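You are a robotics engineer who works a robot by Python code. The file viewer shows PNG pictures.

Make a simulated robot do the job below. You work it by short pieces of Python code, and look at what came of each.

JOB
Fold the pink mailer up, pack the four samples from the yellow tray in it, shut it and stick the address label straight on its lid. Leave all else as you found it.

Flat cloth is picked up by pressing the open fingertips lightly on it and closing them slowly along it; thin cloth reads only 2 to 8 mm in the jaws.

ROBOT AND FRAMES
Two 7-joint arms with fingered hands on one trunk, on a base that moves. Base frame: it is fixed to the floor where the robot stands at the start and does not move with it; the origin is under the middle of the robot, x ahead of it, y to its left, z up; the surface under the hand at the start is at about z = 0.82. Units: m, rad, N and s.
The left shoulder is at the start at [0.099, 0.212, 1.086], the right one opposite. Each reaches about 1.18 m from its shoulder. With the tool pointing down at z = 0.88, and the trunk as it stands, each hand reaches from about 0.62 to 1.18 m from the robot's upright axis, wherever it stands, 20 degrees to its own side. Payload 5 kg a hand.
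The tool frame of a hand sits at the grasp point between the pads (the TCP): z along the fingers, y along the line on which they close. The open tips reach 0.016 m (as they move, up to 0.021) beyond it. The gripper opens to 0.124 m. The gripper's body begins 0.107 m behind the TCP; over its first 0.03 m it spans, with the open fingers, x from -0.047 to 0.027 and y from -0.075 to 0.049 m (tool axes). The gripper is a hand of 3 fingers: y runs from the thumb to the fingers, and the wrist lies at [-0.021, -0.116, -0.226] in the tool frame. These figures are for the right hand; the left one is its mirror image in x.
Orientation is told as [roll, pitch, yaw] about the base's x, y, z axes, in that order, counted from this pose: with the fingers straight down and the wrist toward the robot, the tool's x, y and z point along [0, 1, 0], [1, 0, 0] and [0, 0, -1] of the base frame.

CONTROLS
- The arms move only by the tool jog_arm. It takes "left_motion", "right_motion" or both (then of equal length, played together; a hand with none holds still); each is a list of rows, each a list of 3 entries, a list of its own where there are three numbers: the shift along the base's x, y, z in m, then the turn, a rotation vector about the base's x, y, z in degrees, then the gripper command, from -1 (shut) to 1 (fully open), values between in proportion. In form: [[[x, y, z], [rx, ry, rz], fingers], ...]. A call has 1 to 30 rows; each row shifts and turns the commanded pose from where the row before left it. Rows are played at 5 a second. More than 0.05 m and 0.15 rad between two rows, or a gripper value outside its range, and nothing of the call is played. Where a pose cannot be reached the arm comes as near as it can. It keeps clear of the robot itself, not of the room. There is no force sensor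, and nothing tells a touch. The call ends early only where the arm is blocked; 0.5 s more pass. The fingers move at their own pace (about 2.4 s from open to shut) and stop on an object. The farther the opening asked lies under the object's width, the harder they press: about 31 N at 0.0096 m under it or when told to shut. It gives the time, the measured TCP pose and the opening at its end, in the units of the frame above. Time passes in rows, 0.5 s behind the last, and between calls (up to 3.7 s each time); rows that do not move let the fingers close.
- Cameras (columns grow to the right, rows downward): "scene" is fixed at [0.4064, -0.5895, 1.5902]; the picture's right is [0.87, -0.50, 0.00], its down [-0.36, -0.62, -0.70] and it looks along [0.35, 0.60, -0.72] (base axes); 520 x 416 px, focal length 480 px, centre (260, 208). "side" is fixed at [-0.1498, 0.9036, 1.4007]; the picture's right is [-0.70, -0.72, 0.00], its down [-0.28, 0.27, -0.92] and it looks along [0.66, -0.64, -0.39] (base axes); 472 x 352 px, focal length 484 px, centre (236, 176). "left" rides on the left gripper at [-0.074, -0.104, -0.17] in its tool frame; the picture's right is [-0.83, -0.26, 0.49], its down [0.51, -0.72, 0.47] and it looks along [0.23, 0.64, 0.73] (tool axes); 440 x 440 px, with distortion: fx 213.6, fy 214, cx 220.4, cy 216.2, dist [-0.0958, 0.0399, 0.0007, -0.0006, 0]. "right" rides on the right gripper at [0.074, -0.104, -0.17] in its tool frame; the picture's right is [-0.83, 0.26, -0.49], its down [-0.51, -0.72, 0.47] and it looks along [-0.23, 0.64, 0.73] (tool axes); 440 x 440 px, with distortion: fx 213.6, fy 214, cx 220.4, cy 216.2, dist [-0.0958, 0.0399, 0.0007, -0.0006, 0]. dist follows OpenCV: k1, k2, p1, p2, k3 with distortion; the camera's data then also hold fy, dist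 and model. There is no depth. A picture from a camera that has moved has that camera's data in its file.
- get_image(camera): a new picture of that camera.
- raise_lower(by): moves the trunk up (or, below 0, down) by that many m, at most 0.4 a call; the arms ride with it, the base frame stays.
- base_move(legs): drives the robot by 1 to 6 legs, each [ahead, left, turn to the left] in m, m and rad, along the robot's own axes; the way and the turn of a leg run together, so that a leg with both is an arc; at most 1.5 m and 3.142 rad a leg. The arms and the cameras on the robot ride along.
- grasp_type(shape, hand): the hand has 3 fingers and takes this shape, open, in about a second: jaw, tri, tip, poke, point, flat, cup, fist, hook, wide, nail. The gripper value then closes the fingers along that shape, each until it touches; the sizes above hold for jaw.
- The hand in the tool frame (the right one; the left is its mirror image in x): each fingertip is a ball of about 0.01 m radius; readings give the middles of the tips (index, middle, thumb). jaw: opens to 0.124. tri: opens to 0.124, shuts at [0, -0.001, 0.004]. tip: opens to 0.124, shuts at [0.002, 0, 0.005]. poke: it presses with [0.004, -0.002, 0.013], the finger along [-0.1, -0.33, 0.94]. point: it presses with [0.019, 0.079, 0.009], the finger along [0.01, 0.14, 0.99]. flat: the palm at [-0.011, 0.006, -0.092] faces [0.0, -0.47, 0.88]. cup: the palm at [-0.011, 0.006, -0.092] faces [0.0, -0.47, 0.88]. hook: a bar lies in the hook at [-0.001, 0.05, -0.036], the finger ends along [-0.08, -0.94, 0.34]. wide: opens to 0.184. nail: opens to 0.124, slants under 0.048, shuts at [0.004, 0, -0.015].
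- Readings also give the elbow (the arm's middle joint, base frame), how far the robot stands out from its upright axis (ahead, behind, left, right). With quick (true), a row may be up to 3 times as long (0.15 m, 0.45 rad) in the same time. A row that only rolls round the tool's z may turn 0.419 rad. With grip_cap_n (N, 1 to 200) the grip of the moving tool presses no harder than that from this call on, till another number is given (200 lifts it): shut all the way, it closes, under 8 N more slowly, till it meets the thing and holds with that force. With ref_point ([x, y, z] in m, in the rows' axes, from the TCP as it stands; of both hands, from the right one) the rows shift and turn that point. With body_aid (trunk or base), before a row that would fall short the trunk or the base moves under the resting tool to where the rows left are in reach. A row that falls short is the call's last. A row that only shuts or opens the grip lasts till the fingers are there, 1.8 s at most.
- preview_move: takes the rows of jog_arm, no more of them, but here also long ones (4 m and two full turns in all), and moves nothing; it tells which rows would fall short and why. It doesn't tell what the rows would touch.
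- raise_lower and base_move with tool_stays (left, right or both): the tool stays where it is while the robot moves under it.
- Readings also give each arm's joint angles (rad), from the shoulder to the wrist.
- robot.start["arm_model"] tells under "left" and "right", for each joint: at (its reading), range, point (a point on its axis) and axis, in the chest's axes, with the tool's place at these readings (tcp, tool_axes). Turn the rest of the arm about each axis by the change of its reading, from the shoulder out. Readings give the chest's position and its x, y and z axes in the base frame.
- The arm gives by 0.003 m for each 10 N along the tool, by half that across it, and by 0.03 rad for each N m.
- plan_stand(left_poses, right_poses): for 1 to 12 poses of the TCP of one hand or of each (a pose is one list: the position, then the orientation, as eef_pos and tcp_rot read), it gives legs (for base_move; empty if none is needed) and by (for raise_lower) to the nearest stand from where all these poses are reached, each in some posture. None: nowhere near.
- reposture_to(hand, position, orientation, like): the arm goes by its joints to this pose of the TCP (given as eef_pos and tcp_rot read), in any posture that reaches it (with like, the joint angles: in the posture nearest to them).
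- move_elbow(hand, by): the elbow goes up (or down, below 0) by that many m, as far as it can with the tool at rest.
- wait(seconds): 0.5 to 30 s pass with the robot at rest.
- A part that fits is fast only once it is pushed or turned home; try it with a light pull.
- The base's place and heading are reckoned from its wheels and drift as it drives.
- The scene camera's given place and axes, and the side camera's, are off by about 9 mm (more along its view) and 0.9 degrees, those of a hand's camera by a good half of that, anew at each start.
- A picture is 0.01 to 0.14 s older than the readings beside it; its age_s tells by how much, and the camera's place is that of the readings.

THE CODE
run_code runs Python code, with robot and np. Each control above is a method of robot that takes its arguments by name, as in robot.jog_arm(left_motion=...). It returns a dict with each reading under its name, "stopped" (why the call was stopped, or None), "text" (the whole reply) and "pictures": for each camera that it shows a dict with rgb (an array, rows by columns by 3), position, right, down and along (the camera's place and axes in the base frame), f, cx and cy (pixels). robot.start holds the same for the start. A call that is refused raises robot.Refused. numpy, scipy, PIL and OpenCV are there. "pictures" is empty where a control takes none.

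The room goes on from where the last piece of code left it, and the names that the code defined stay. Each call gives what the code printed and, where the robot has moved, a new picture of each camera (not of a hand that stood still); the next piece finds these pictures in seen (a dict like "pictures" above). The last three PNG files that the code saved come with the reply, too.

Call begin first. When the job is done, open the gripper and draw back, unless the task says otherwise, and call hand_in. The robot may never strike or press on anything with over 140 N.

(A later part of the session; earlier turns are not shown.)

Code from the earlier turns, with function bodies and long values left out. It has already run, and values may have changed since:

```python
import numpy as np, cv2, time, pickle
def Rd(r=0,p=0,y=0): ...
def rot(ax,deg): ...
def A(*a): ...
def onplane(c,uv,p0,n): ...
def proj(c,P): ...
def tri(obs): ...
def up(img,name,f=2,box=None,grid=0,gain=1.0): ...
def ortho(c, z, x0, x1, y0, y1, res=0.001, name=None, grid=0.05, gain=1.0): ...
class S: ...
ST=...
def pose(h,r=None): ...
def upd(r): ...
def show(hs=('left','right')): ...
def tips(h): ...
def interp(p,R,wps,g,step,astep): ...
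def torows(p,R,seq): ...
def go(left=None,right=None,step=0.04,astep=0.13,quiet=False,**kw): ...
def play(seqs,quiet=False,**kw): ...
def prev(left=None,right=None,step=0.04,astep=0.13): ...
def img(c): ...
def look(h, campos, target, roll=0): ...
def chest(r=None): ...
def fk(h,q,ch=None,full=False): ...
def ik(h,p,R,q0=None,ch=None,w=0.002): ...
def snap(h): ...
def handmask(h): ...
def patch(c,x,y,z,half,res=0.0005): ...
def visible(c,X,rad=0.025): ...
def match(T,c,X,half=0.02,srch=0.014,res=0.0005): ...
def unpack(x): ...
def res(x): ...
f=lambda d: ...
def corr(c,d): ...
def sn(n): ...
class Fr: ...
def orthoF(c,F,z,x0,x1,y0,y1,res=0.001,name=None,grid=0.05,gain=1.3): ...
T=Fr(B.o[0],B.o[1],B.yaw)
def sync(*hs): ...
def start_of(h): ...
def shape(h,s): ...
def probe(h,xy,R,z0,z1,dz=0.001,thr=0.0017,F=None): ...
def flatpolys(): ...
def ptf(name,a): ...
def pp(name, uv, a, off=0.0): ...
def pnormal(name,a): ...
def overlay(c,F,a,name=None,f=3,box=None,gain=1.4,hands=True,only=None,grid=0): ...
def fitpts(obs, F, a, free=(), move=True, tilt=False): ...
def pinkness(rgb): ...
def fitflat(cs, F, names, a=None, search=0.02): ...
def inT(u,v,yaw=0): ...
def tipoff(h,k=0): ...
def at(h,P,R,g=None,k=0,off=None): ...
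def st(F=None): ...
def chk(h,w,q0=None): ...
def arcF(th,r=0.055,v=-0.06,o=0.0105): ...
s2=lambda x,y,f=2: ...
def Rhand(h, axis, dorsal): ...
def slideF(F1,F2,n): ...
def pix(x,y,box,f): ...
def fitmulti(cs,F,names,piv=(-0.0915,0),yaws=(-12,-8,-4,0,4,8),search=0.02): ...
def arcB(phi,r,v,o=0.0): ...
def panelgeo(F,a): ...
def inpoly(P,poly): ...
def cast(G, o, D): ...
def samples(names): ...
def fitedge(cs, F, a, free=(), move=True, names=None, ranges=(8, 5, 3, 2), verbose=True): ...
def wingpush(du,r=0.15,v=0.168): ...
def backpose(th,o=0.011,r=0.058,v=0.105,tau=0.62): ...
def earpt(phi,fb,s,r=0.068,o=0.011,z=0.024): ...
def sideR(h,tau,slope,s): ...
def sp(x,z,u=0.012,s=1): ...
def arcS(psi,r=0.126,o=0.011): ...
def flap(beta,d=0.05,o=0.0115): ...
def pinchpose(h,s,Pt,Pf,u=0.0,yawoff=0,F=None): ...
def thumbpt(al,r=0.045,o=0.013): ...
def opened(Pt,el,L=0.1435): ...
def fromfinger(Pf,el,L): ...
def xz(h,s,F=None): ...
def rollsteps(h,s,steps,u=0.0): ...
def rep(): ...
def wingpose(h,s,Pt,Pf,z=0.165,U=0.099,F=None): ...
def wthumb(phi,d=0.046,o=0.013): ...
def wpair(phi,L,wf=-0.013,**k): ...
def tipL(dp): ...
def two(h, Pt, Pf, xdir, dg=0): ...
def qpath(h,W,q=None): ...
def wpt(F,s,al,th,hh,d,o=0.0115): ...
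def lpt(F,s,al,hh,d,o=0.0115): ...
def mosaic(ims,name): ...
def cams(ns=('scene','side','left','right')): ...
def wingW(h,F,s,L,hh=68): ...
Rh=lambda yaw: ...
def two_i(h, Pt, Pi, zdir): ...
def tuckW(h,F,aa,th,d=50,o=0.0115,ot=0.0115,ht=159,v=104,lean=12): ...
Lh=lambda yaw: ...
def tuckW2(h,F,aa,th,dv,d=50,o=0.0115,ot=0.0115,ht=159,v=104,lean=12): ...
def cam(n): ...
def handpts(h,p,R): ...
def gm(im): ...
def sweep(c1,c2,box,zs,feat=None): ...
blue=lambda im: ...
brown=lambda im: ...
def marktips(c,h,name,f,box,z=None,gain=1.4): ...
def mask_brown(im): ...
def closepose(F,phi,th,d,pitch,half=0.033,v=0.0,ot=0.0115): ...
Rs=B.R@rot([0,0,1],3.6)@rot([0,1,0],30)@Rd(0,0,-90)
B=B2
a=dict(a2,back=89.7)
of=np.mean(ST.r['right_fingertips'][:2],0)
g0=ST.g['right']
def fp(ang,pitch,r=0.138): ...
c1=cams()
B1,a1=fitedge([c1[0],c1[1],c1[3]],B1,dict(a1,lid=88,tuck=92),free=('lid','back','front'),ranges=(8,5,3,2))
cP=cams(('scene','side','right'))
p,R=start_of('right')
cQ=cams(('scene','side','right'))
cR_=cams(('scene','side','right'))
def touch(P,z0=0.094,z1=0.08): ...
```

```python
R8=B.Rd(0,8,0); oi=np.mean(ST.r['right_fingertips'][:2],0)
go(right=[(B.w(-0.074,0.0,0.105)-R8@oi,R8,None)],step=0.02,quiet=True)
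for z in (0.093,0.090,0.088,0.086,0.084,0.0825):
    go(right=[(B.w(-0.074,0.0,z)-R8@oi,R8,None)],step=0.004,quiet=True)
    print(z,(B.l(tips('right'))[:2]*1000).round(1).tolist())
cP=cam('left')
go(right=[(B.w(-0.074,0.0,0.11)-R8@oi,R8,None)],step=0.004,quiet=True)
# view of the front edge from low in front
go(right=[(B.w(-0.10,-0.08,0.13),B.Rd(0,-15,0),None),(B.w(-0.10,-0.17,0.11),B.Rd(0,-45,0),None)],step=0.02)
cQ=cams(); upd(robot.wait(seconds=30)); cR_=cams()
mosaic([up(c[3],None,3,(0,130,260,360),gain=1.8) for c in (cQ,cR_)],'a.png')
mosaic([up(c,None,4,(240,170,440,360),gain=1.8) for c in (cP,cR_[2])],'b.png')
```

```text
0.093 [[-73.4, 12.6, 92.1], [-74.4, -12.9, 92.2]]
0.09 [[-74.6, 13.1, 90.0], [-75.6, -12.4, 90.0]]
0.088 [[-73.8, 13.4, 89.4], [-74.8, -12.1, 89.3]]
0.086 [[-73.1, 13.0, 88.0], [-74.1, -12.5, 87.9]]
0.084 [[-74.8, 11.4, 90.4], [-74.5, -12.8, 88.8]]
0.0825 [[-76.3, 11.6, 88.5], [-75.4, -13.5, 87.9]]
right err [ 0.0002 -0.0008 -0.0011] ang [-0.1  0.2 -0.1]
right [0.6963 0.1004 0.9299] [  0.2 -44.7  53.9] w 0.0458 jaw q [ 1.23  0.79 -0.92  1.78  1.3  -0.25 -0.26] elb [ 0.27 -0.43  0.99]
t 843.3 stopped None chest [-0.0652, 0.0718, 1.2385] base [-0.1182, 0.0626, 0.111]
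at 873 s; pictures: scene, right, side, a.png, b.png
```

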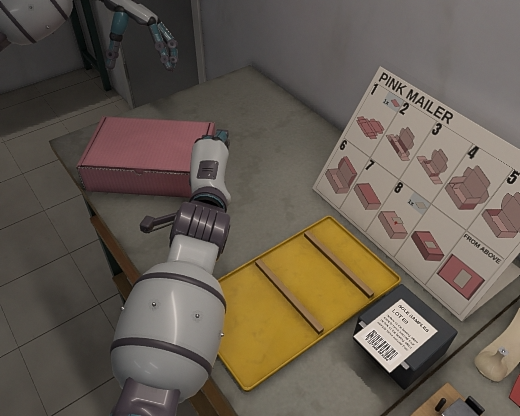

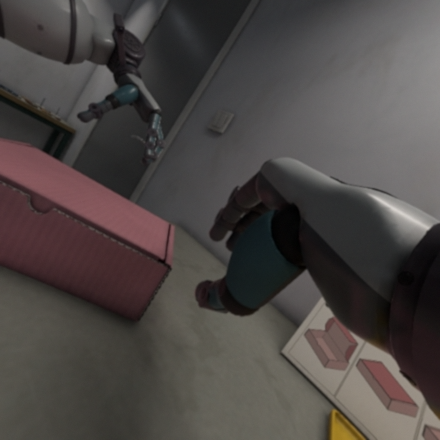

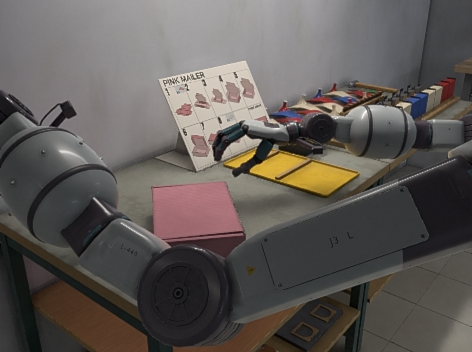

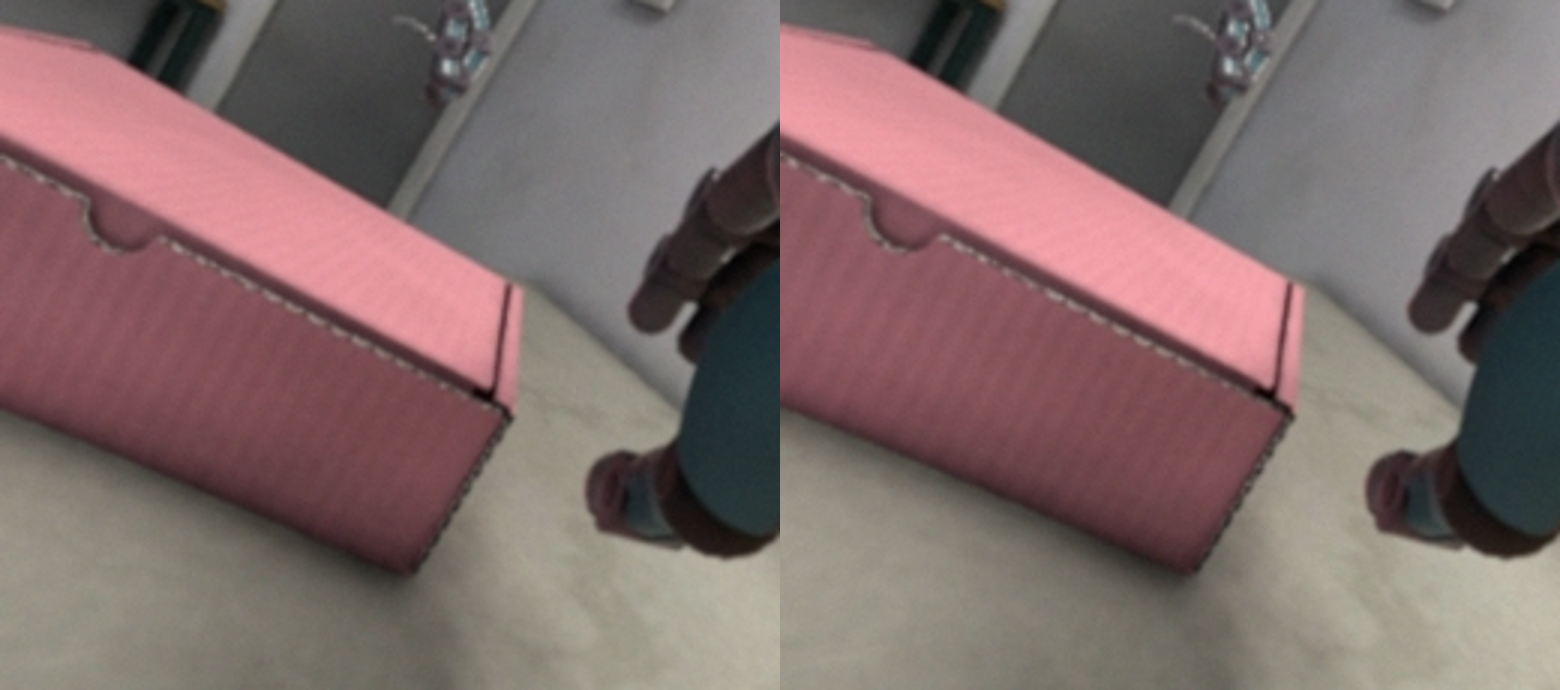

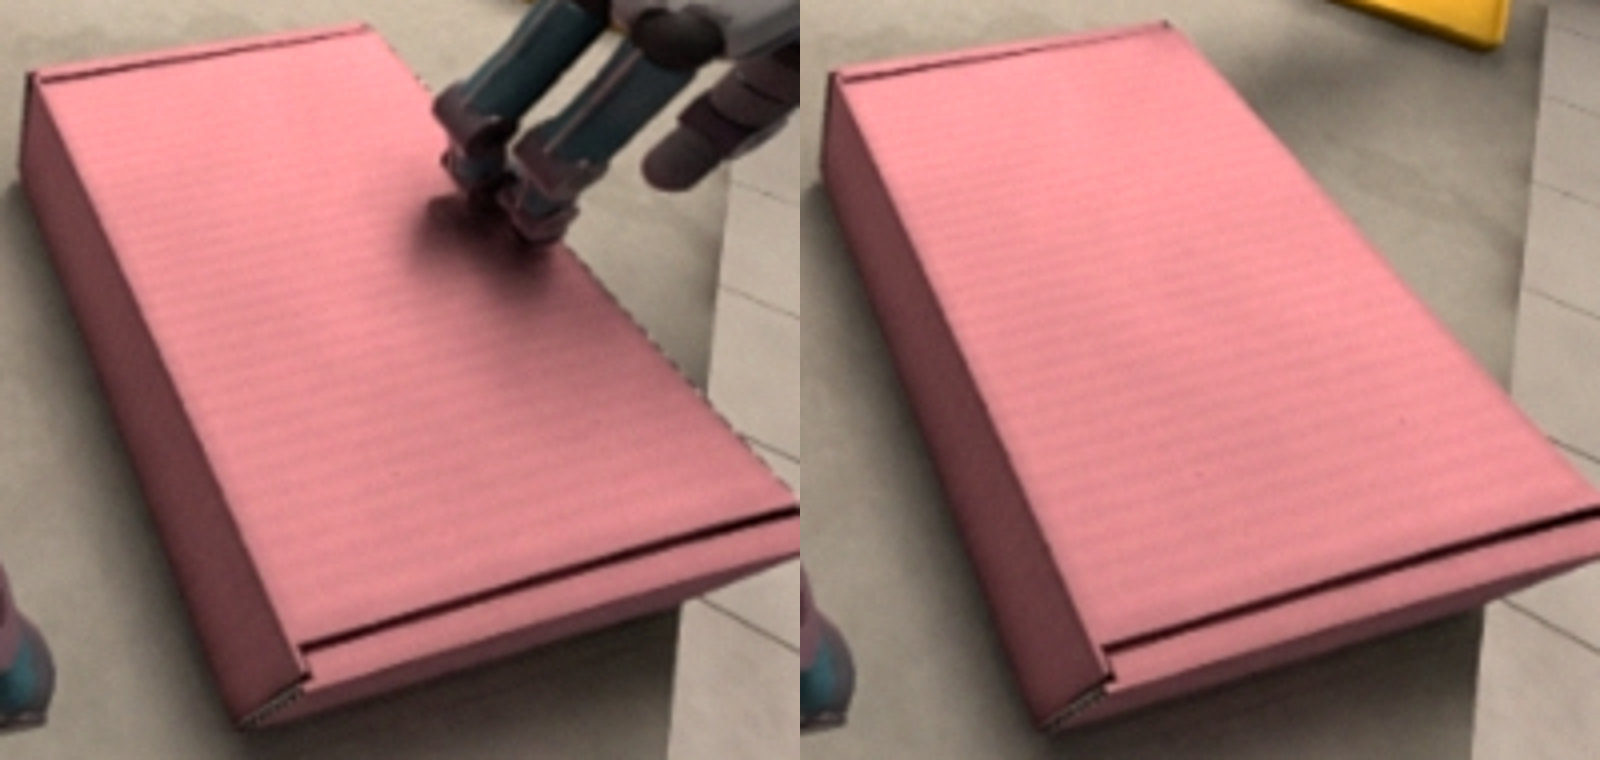

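```python
ac=dict(a,lid=89,tuck=92,back=89,front=90.5)
vis=['base','front','back','lid','sideL','sideR']
B1,a1=fitedge([cR_[0],cR_[2],cR_[3]],B,ac,free=('lid',),names=vis,ranges=(8,5,3,2))
B2,a2=fitedge([cR_[0],cR_[1]],B,ac,free=('lid',),names=vis,ranges=(8,5,3,2))
mosaic([overlay(cR_[0],B2,a2,None,4,only=vis),overlay(cR_[2],B2,a2,None,3,only=vis)],'a.png')
src='''
def clamp(h,F,tilt,v,uz=(-0.065,0.032),pitch=-20,roll=25,g=0.3):
    s=1 if h=='left' else -1; R=F.R@rot([1,0,0],-s*roll)@Rd(0,pitch,0)
    P=A(0.093,0,0)+rot([0,1,0],tilt)@A(uz[0]-0.093,s*v,uz[1])
    return (F.w(P)-R@A(-s*0.0085,0.040+0.031*g,0.0045),R,g)
'''
exec(src); open('lib8.py','a').write(src)
for h in ('right','left'):
    w=clamp(h,B2,0,0.175); 
    W=[(w[0]+A(0,0,0.11),w[1],w[2]),w]+[clamp(h,B2,t,0.146) for t in (0,20,40,55)]
    print(h); qpath(h,interp(*start_of(h),W,0.3,0.15,0.4))
    print({k:(B2.l(W[2][0]+W[2][1]@A(*vv))*1000).round(0).tolist() for k,vv in {'thumb':(0,-0.05,0.003),'wrist':(0.021*(1 if h=='left' else -1),-0.116,-0.226)}.items()})
```

```text
T [-35.   60.2] 48.55 {'lid': (88.1, 113)} n 472 med 0.5
T [-36.8  62.6] 48.82 {'lid': (84.7, 120)} n 296 med 0.37
right
[  23. -134.  118.] [ 15. -32.  48.] 0.3 [ 1.35  0.77 -0.93  1.7   1.51 -0.54 -0.2 ] 0.0
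[  22. -139.  127.] [ 26. -18.  47.] 0.3 [ 1.46  0.72 -0.95  1.56  1.68 -0.83 -0.14] 0.0
[  22. -139.   17.] [ 26. -18.  47.] 0.3 [ 1.33  0.68 -0.95  1.46  1.71 -0.75 -0.32] 0.0
[   1. -120.   17.] [ 26. -18.  47.] 0.3 [ 1.32  0.69 -0.97  1.54  1.65 -0.72 -0.24] 0.0
[  14. -105.   69.] [ 26. -18.  47.] 0.3 [ 1.4   0.67 -0.98  1.55  1.62 -0.75 -0.14] 0.0
[ 38. -77. 111.] [ 26. -18.  47.] 0.3 [ 1.48  0.61 -0.99  1.51  1.6  -0.79 -0.08] 0.0
[ 62. -50. 133.] [ 26. -18.  47.] 0.3 [ 1.53  0.55 -1.    1.44  1.59 -0.81 -0.07] 0.0
{'thumb': [-159.0, -140.0, -1.0], 'wrist': [-299.0, -240.0, 165.0]}
left
[ -9. 211. 153.] [-27.  -3. -13.] 0.3 [ 1.13  0.74 -0.25  1.67  1.29 -1.37  0.18] 0.0
[-68. 182. 147.] [-25.  -6.   6.] 0.3 [ 0.89  0.72 -0.13  2.04  0.91 -1.34  0.62] 0.0
[-127.  153.  140.] [-24. -10.  25.] 0.3 [ 0.74  0.61 -0.14  2.33  0.44 -1.5   0.97] 0.0
[-186.  124.  134.] [-24. -14.  44.] 0.3 [ 0.7   0.48 -0.33  2.48 -0.08 -1.74  1.2 ] 0.012
[-245.   94.  127.] [-26. -18.  64.] 0.3 [ 0.67  0.27 -0.6   2.48 -0.74 -1.98  1.28] 0.0277
[-245.   94.   17.] [-26. -18.  64.] 0.3 [ 0.45  0.39 -0.61  2.42 -0.71 -1.74  1.52] 0.0
[-223.   75.   17.] [-26. -18.  64.] 0.3 [ 0.5   0.34 -0.63  2.37 -0.72 -1.74  1.51] 0.0
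[-209.   91.   69.] [-26. -18.  64.] 0.3 [ 0.59  0.33 -0.57  2.43 -0.66 -1.82  1.4 ] 0.0
[-185.  119.  111.] [-26. -18.  64.] 0.3 [ 0.67  0.34 -0.49  2.44 -0.56 -1.86  1.33] 0.0
[-161.  146.  133.] [-26. -18.  64.] 0.3 [ 0.72  0.36 -0.41  2.42 -0.48 -1.86  1.29] 0.0
{'thumb': [-159.0, 140.0, -1.0], 'wrist': [-299.0, 240.0, 165.0]}
at 873 s; pictures: a.png
```

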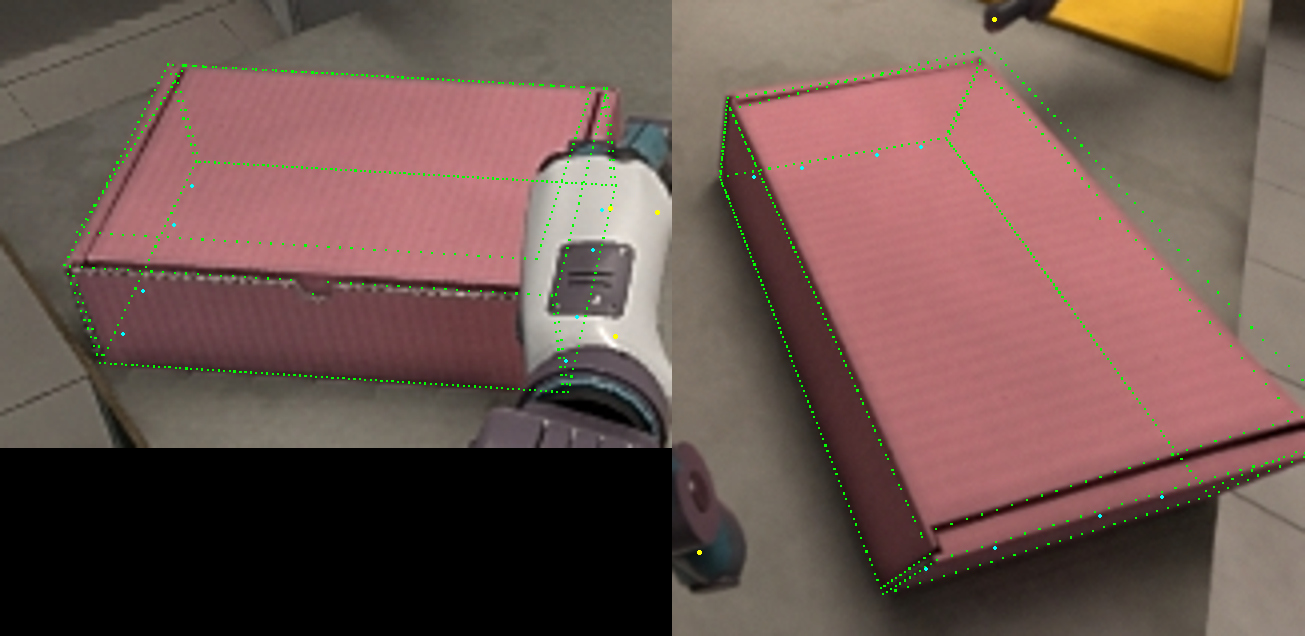

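```python
B=B1; print(B)
src='''
def pokeoff(h): return A(0.004*(1 if h=='right' else -1),-0.002,0.013)-0.009*A(-0.1*(1 if h=='right' else -1),-0.33,0.94)
def clampP(h,F,tilt,v,uz=(-0.06,0.036)):
    s=1 if h=='left' else -1
    R=F.Rd(0,-42,-100) if h=='left' else F.R@rot([1,0,0],38)@Rd(0,-10,0)
    P=A(0.093,0,0)+rot([0,1,0],tilt)@A(uz[0]-0.093,s*v,uz[1])
    return (F.w(P)-R@pokeoff(h),R,None)
'''
exec(src); open('lib8.py','a').write(src)
for h in ('right','left'):
    w=clampP(h,B,0,0.18); 
    W=[(w[0]+A(0,0,0.11),w[1],w[2]),w]+[clampP(h,B,t,0.146) for t in (0,20,40,55)]
    print(h); q=np.array(ST.r[h+'_joint angles'])
    for ww in interp(*start_of(h),W,0.3,0.15,0.4):
        q,e=ik(h,ww[0],ww[1],q); P,RR,pts=fk(h,q,full=True); print((T.l(ww[0])*1000).round(0),q.round(2),round(e,3),'elbow',(T.l(pts[3])*1000).round(0),'wrist',(T.l(pts[5])*1000).round(0))
```

```text
Fr(0.6162,0.2827,55.11,0.8210)
right
[  37. -123.  122.] [ 1.36  0.73 -0.92  1.66  1.55 -0.55 -0.26] 0.0 elbow [-422. -585.  183.] wrist [ -67. -324.  237.]
[  50. -116.  134.] [ 1.48  0.65 -0.93  1.47  1.72 -0.83 -0.22] 0.0 elbow [-376. -551.  206.] wrist [  -2. -323.  273.]
[  64. -110.  146.] [ 1.59  0.53 -0.95  1.21  1.86 -1.11 -0.17] 0.0 elbow [-330. -502.  233.] wrist [  68. -318.  292.]
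[  64. -110.   36.] [ 1.48  0.48 -0.95  1.11  1.86 -1.06 -0.33] 0.0 elbow [-343. -483.  187.] wrist [  68. -318.  182.]
[ 38. -87.  36.] [ 1.46  0.51 -0.97  1.22  1.83 -1.   -0.26] 0.0 elbow [-353. -493.  180.] wrist [  43. -295.  182.]
[ 53. -71.  87.] [ 1.52  0.49 -0.98  1.22  1.82 -1.03 -0.19] 0.0 elbow [-335. -484.  203.] wrist [  57. -279.  233.]
[ 77. -43. 126.] [ 1.6   0.42 -0.98  1.14  1.81 -1.06 -0.16] 0.0 elbow [-309. -454.  227.] wrist [  82. -251.  272.]
[101. -16. 146.] [ 1.65  0.34 -0.99  1.04  1.81 -1.07 -0.17] 0.0 elbow [-289. -420.  245.] wrist [ 106. -224.  292.]
left
[-36. 207. 156.] [ 1.07  0.73 -0.18  1.66  1.52 -1.36 -0.27] 0.0 elbow [-488.  454.  127.] wrist [-95. 391. 322.]
[-122.  174.  152.] [ 0.72  0.7   0.06  2.    1.49 -1.18 -0.38] 0.0 elbow [-596.  448.   61.] wrist [-223.  366.  286.]
[-208.  140.  149.] [ 0.42  0.55  0.25  2.26  1.5  -1.04 -0.63] 0.0 elbow [-710.  398.    4.] wrist [-339.  339.  239.]
[-208.  140.   39.] [ 0.31  0.45  0.21  2.13  1.54 -1.   -0.92] 0.0 elbow [-757.  357.  -18.] wrist [-339.  339.  129.]
[-183.  118.   39.] [ 0.38  0.44  0.15  2.1   1.48 -0.98 -0.88] 0.0 elbow [-728.  347.  -24.] wrist [-314.  317.  129.]
[-168.  134.   89.] [ 0.45  0.49  0.17  2.12  1.49 -1.02 -0.78] 0.0 elbow [-697.  369.  -13.] wrist [-299.  333.  179.]
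[-144.  162.  129.] [ 0.54  0.54  0.19  2.08  1.53 -1.06 -0.73] 0.0 elbow [-661.  391.    3.] wrist [-275.  361.  219.]
[-120.  189.  149.] [ 0.61  0.57  0.2   2.01  1.57 -1.09 -0.74] 0.0 elbow [-634.  404.   17.] wrist [-251.  388.  239.]
at 873 s; pictures: none, as the robot has not moved
```

```python
shape('left','poke'); shape('right','poke'); sync()
print(ST.r['left_fingertips'],ST.r['right_fingertips'])
wl=clampP('left',B,0,0.185); wr=clampP('right',B,0,0.185)
go(left=[(wl[0]+A(0,0,0.12),wl[1],None)],right=[(wr[0]+A(0,0,0.10),wr[1],None)],step=0.02,astep=0.08)
upd(robot.move_elbow(hand='left',by=0.10)); sync('left')
go(left=[wl,clampP('left',B,0,0.157)],right=[wr,clampP('right',B,0,0.157)],step=0.015)
st(B)
c1=cams()
mosaic([up(c1[0],None,4,(30,70,280,240),gain=1.4),up(c1[1],None,4,(110,140,300,300),gain=1.4)],'a.png')
mosaic([marktips(c1[2],'left',None,1.8,(0,0,440,440),gain=1.6),marktips(c1[3],'right',None,1.8,(0,0,440,440),gain=1.6)],'b.png')
```

```text
[[-0.0049, 0.0009, 0.0038], [0.0118, -0.0053, -0.0556], [-0.0082, -0.0036, -0.0501]] [[0.0041, 0.0055, 0.0052], [-0.0135, -0.0036, -0.0527], [0.0148, -0.0007, -0.0436]]
left err [0.0011 0.0001 0.0018] ang [0.  0.  0.3]
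right err [-0.0002 -0.0008  0.0013] ang [ 0.3 -0.2  0.3]
left [0.432  0.3455 0.9815] [  0.  -42.  -44.6] w 0.0 poke q [ 0.38  0.69  0.21  2.27  1.56 -0.9  -0.6 ] elb [-0.11  0.59  0.87]
right [0.7378 0.1217 0.9587] [38.5 -8.3 49.2] w 0.0001 poke q [ 1.61  0.54 -1.01  1.19  1.92 -1.08 -0.22] elb [ 0.39 -0.31  1.06]
t 879.8 stopped None chest [-0.0653, 0.0715, 1.2382] base [-0.1183, 0.0626, 0.111]
left err [ 0.0003 -0.0006 -0.0019] ang [-0.1 -0.2 -0.1]
right err [ 0.0006 -0.0001  0.0019] ang [ 0.3 -0.2  0.3]
left [0.4542 0.3288 0.8578] [  0.1 -42.2 -45. ] w 0.0 poke q [ 0.33  0.79 -0.04  2.11  1.7  -0.61 -0.92] elb [-0.12  0.62  0.89]
right [0.7156 0.1384 0.8593] [38.5 -8.3 49.2] w 0.0001 poke q [ 1.49  0.52 -1.02  1.18  1.89 -1.   -0.3 ] elb [ 0.37 -0.3   1.01]
t 883.8 stopped None chest [-0.0648, 0.0714, 1.238] base [-0.1182, 0.0626, 0.111]
left poke tips [[-60.2, 156.9, 34.6], [-36.1, 197.8, 74.5], [-56.6, 196.4, 71.5]] dev [-0.3 -0.6 -1.9]
right poke tips [[-60.2, -159.3, 37.3], [-76.4, -208.1, 74.0], [-74.2, -187.6, 81.2]] dev [ 0.2 -0.6  1.9]
at 884 s; pictures: scene, right, left, side, a.png, b.png
```

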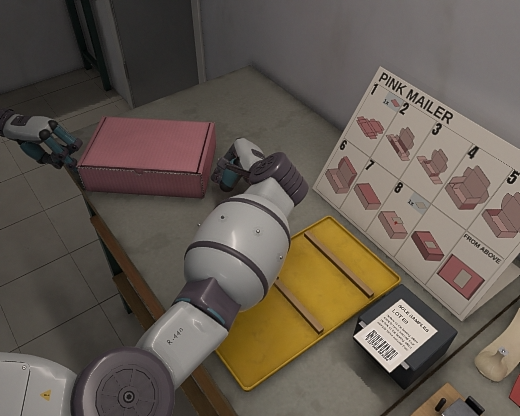

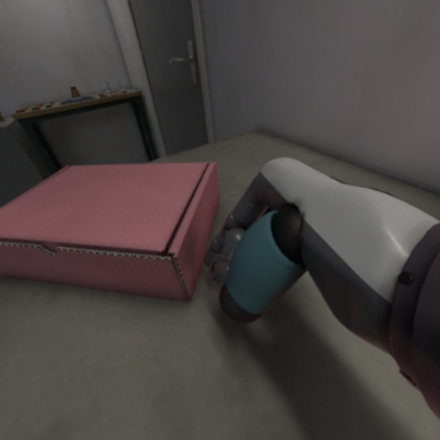

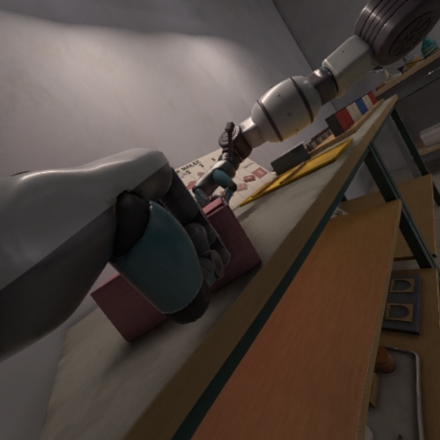

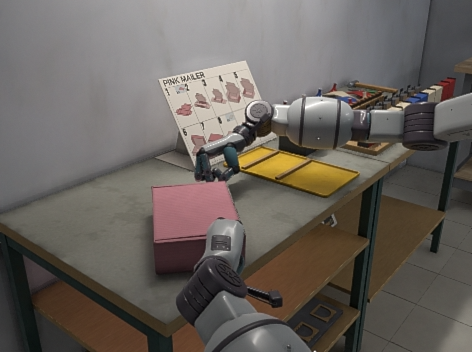

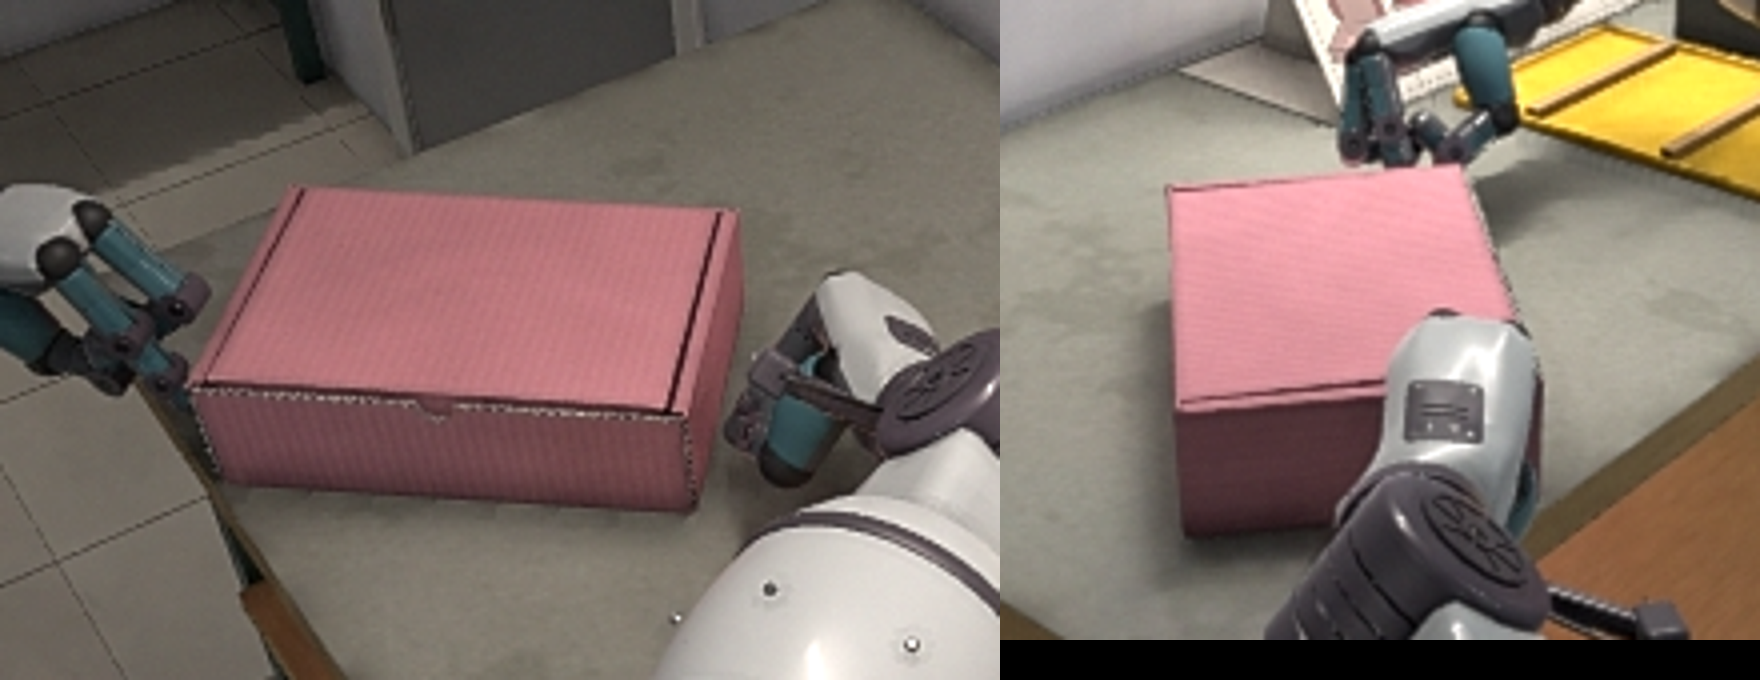

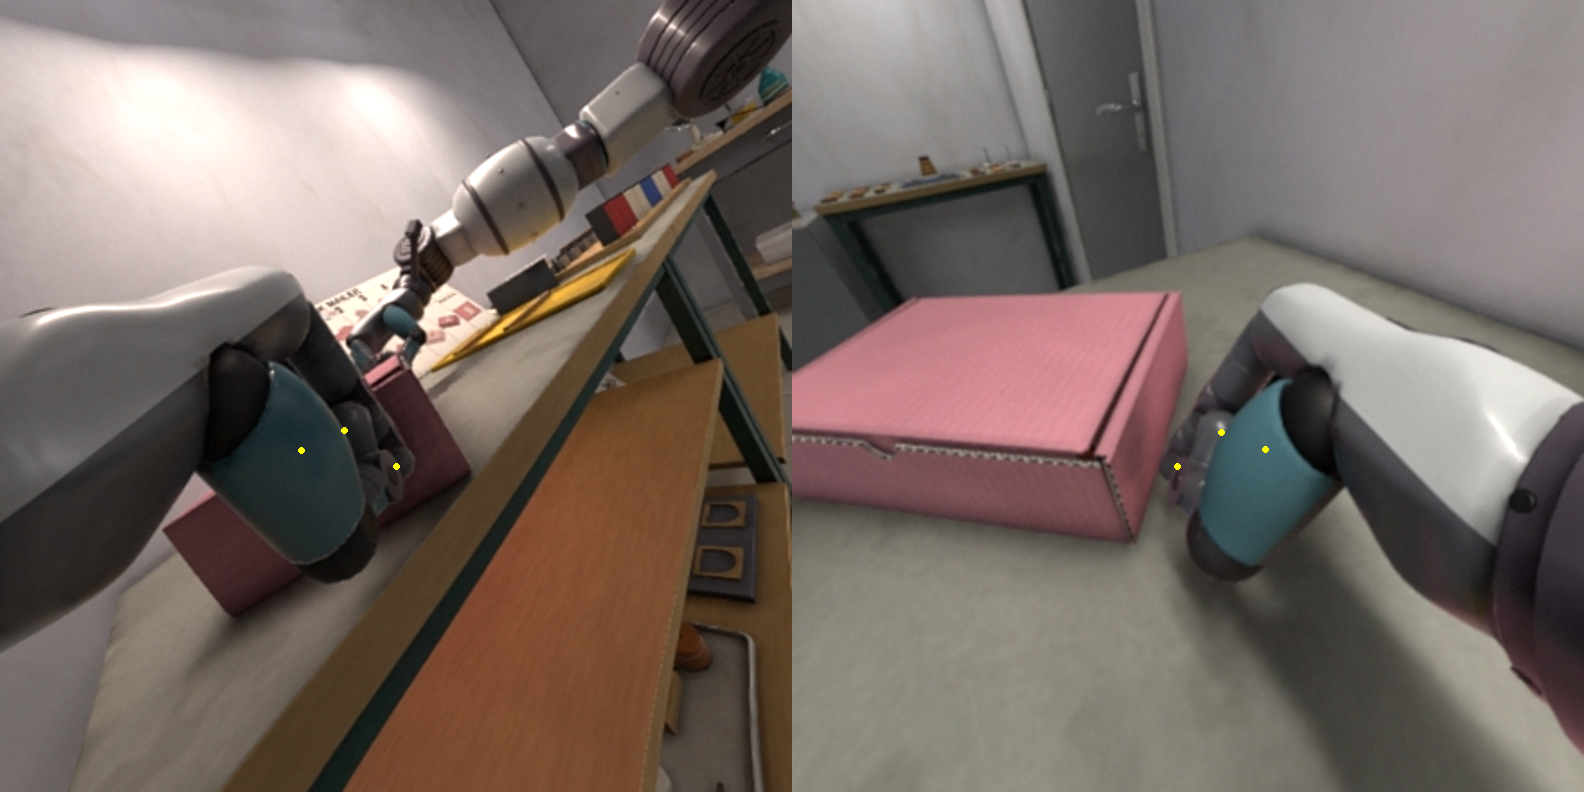

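```python
src='''
def clampP(h,F,tilt,v,uz=(-0.06,0.042)):
    s=1 if h=='left' else -1
    R=F.Rd(0,-49,-90) if h=='left' else F.R@rot([1,0,0],38)@Rd(0,-10,0)
    P=A(0.093,0,0)+rot([0,1,0],tilt)@A(uz[0]-0.093,s*v,uz[1])
    return (F.w(P)-R@(A(-0.0049,0.0009,0.0038) if h=='left' else A(0.0041,0.0055,0.0052)),R,None)
'''
exec(src); open('lib8.py','a').write(src)
def gap():
    l=B.l(tips('left'))[0]*1000; r=B.l(tips('right'))[0]*1000; return l,r,l[1]-r[1]
go(left=[clampP('left',B,0,0.157)],right=[clampP('right',B,0,0.157)],step=0.005,astep=0.05,quiet=True)
for v in (0.150,0.147,0.145,0.1435,0.142,0.1405,0.139):
    go(left=[clampP('left',B,0,v)],right=[clampP('right',B,0,v)],step=0.004,quiet=True)
    l,r,d=gap(); print(v,l.round(1),r.round(1),'gap',round(d,1),'over',round(d-2000*v,1))
    if d-2000*v>5.0: break
vcl=v
c1=cams(('scene','right'))
mosaic([up(c1[0],None,4,(30,70,280,240),gain=1.4),up(c1[1],None,2.5,(0,120,320,360),gain=1.5)],'a.png')
```

```text
0.15 [-60.  150.9  41.5] [ -65.5 -150.6   42.3] gap 301.5 over 1.5
0.147 [-61.2 149.3  41. ] [ -66.8 -148.5   43.2] gap 297.7 over 3.7
0.145 [-60.5 149.8  40. ] [ -66.6 -147.9   43.3] gap 297.7 over 7.7
at 887 s; pictures: scene, right, left, side, a.png
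```

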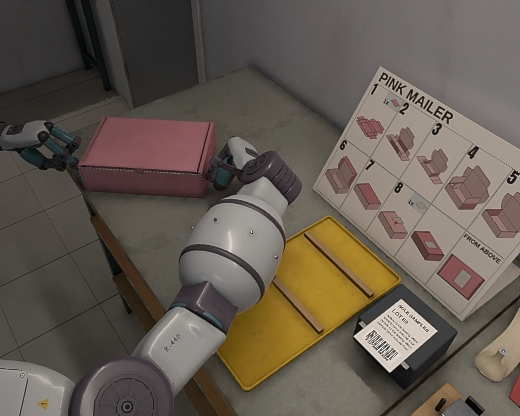

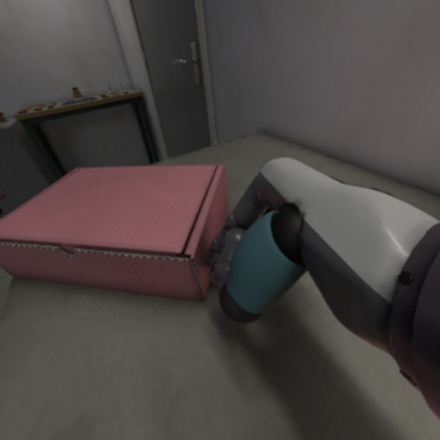

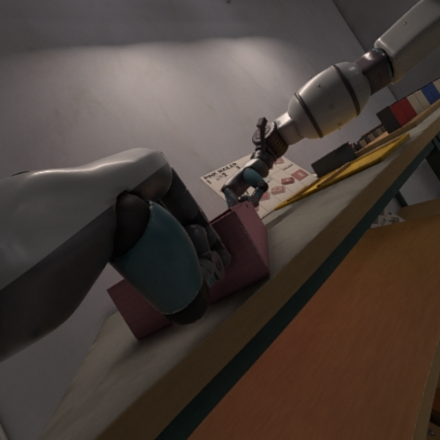

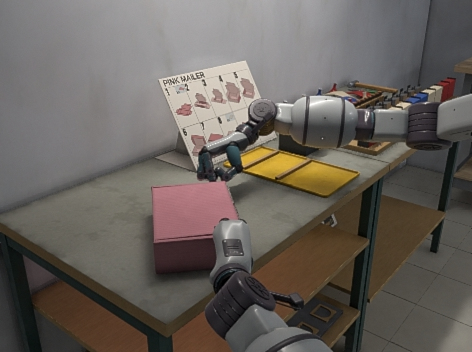

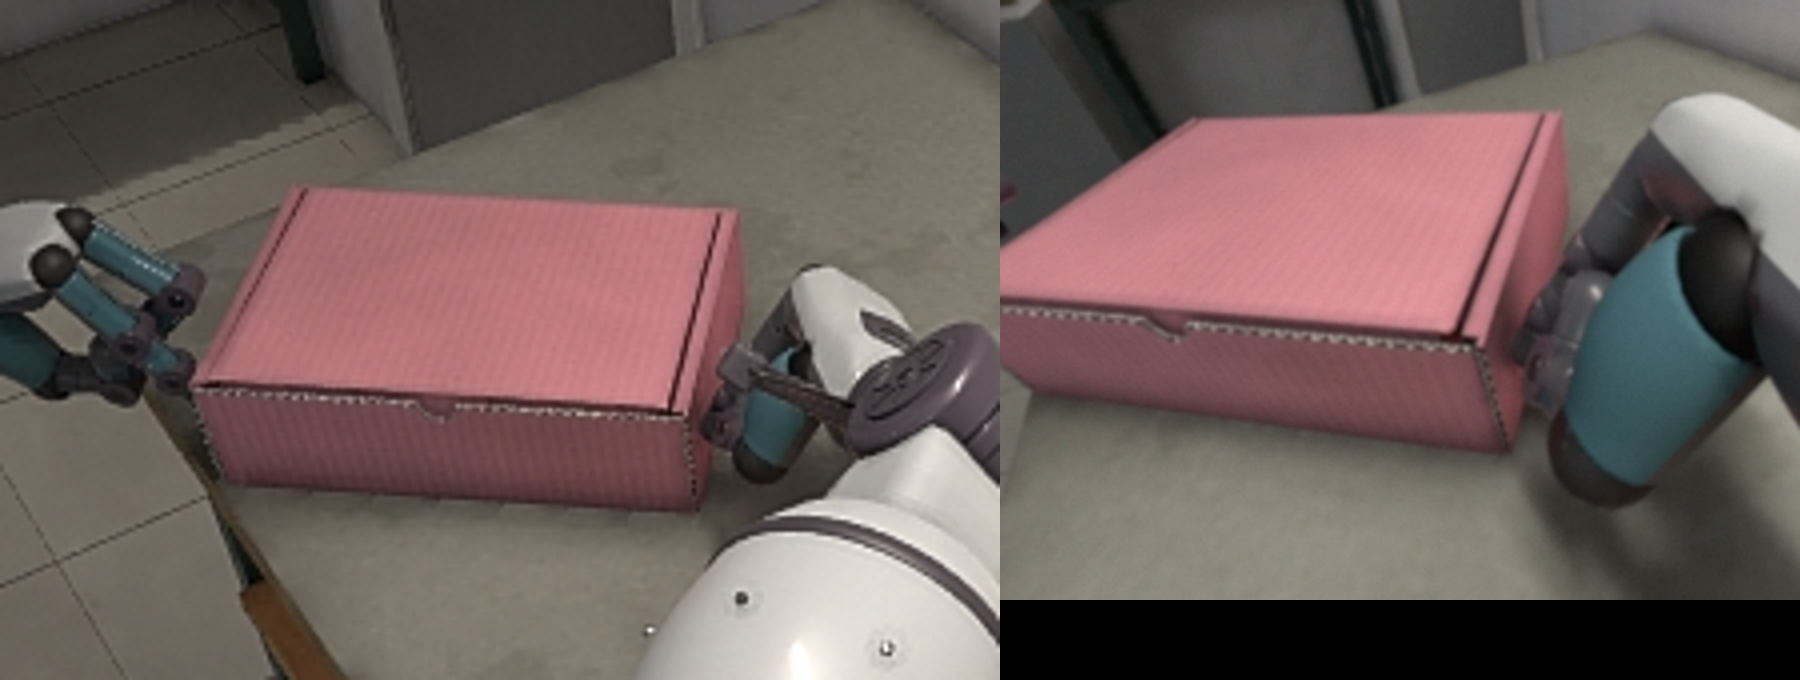

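```python
C0={h:(start_of(h)[0].copy(),start_of(h)[1].copy(),B.l(tips(h))[0]) for h in ('left','right')}
def tl(h,t):
    p,R,P0=C0[h]; d=P0-A(0.093,0,0)
    return (p+B.R@(rot([0,1,0],t)@d-d),R,None)
def tiltto(ts): go(left=[tl('left',t) for t in ts],right=[tl('right',t) for t in ts],step=0.02,quiet=True); l,r,d=gap(); print(ts[-1],l.round(1),r.round(1),round(d,1))
tiltto(list(np.arange(2,21,2)))
c1=cams(('scene','side'))
mosaic([up(c1[0],None,4,(30,50,280,240),gain=1.4),up(c1[1],None,4,(110,120,300,300),gain=1.4)],'a.png')
```

```text
20 [-36.3 147.7  90.1] [ -41.7 -146.2   94.5] 293.9
at 890 s; pictures: scene, right, left, side, a.png
```

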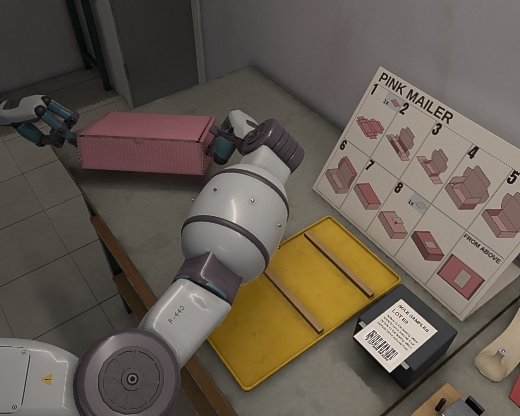

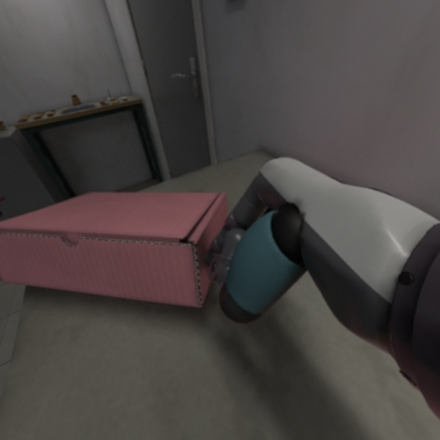

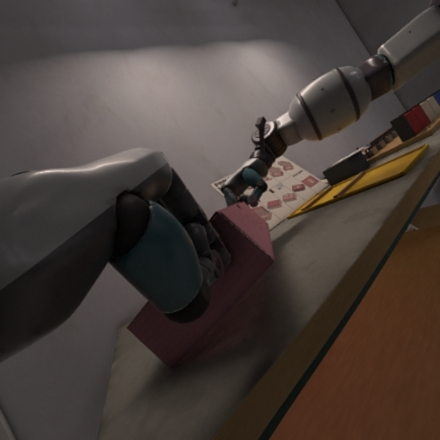

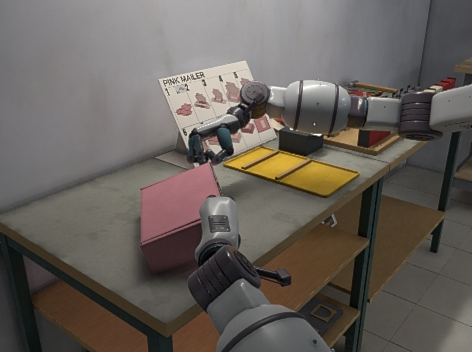

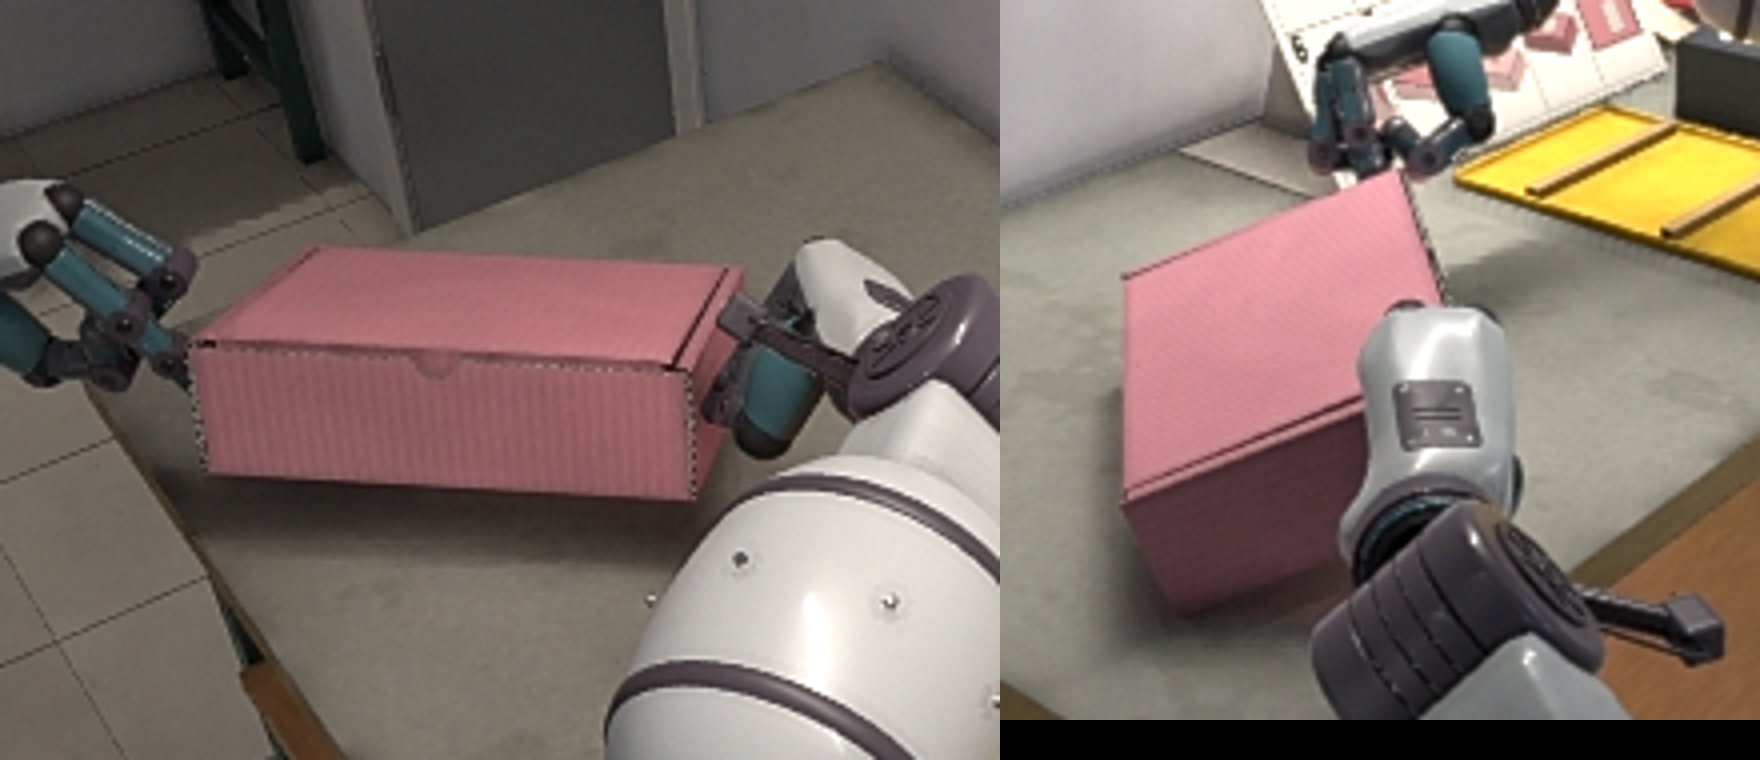

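```python
for h,s in (('left',1),('right',-1)): C0[h]=(C0[h][0]+B.R@A(0,-s*0.001,0),C0[h][1],C0[h][2])
tiltto([20]+list(np.arange(22,37,2)))
cm=cams(('scene','side'))
tiltto(list(np.arange(38,51,2))+[50]*3)
c1=cams(('scene','side'))
mosaic([up(cm[1],None,4,(110,120,300,300),gain=1.4),up(c1[1],None,4,(110,120,300,300),gain=1.4)],'a.png')
```

```text
36 [ -7.3 148.5 124.3] [ -11.  -146.2  127. ] 294.7
50 [ 26.2 145.3 144.9] [  23.6 -145.2  150.9] 290.5
at 895 s; pictures: scene, right, left, side, a.png
```

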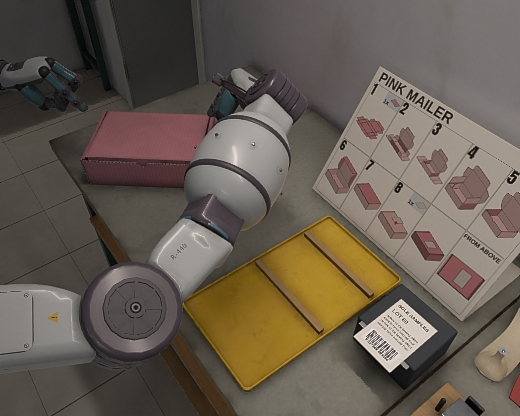

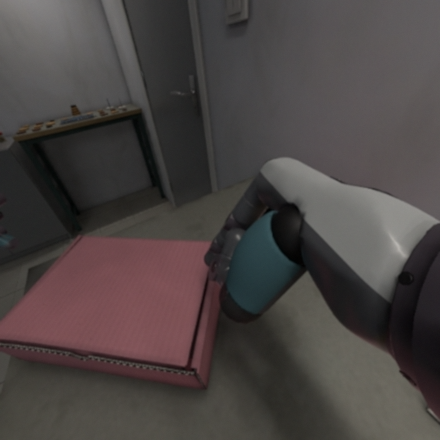

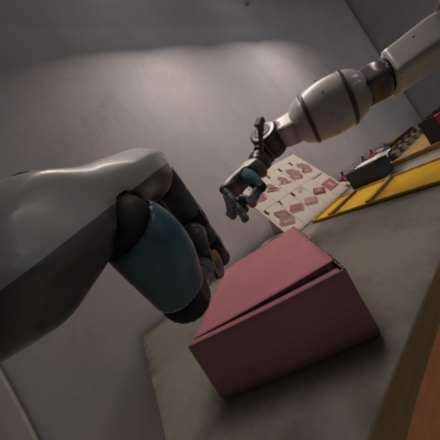

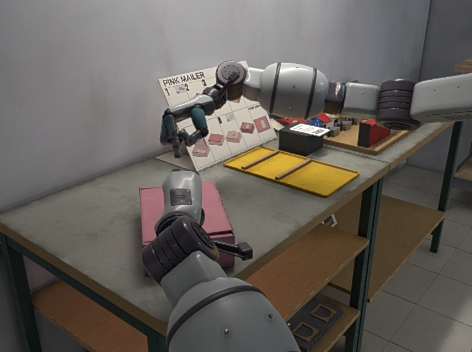

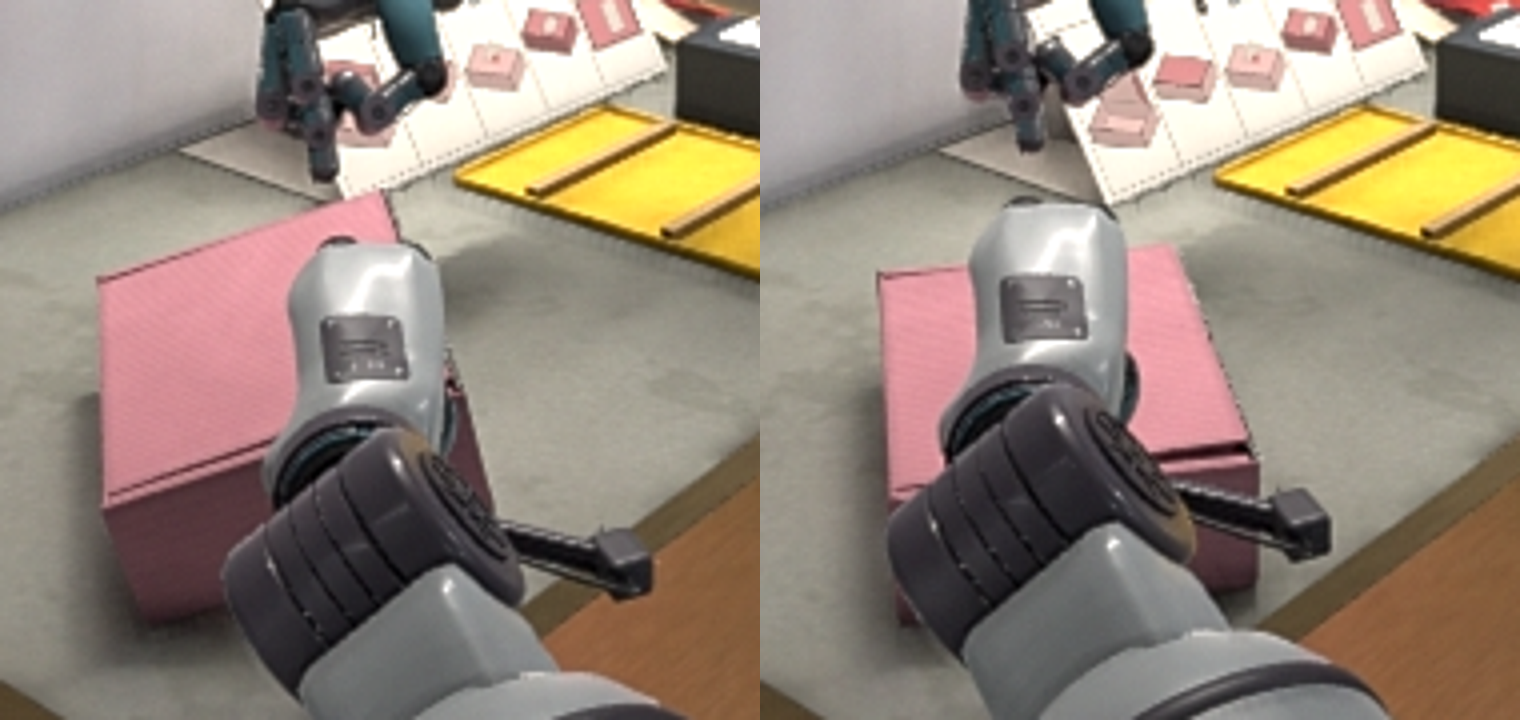

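```python
pl,Rl=start_of('left'); pr,Rr=start_of('right')
go(left=[(pl+B.R@A(0,0.05,0.02),Rl,None),(B.w(0.10,0.26,0.20),B.Rd(0,-20,-85),None)],right=[(pr+B.R@A(0,-0.05,0.02),Rr,None),(B.w(-0.14,-0.24,0.17),B.Rd(0,-20,0),None)],step=0.025,astep=0.1)
shape('left','jaw'); shape('right','jaw'); sync()
go(right=[(None,None,-0.26)]*2,quiet=True)
c1=cams()
B1,a1=fitedge(c1,inT(-0.025,0.075,48),dict(ac,lid=87),free=('lid','back','front','sideL','sideR'),names=vis,ranges=(14,10,8,5,3,2))
mosaic([overlay(c1[0],B1,a1,None,4,only=vis),overlay(c1[1],B1,a1,None,4,only=vis)],'a.png')
mosaic([up(c1[2],None,2,gain=1.6),up(c1[3],None,2,gain=1.6)],'b.png')
```

```text
left err [-0.0015  0.0011 -0.0008] ang [ 0.1 -0.3 -0.1]
right err [-0.0002  0.0005  0.0011] ang [ 0.2 -0.1  0.2]
left [0.4586 0.5146 1.0202] [  0.3 -20.2 -30.1] w 0.0 poke q [ 0.3   1.29  0.28  2.13  1.57 -0.8  -0.22] elb [-0.11  0.75  1.1 ]
right [0.7328 0.0311 0.9921] [  0.1 -20.2  55.3] w 0.0001 poke q [ 1.61  0.84 -1.08  1.67  1.44 -0.76 -0.18] elb [ 0.33 -0.44  1.1 ]
t 898.5 stopped None chest [-0.0658, 0.071, 1.2388] base [-0.1182, 0.0626, 0.111]
T [-18.3  80.5] 50.37 {'lid': (89.5, 215), 'back': (88.8, 102), 'front': (88.6, 96), 'sideL': (87.1, 63), 'sideR': (99.1, 65)} n 621 med 0.41
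at 906 s; pictures: scene, right, left, side, a.png, b.png
```

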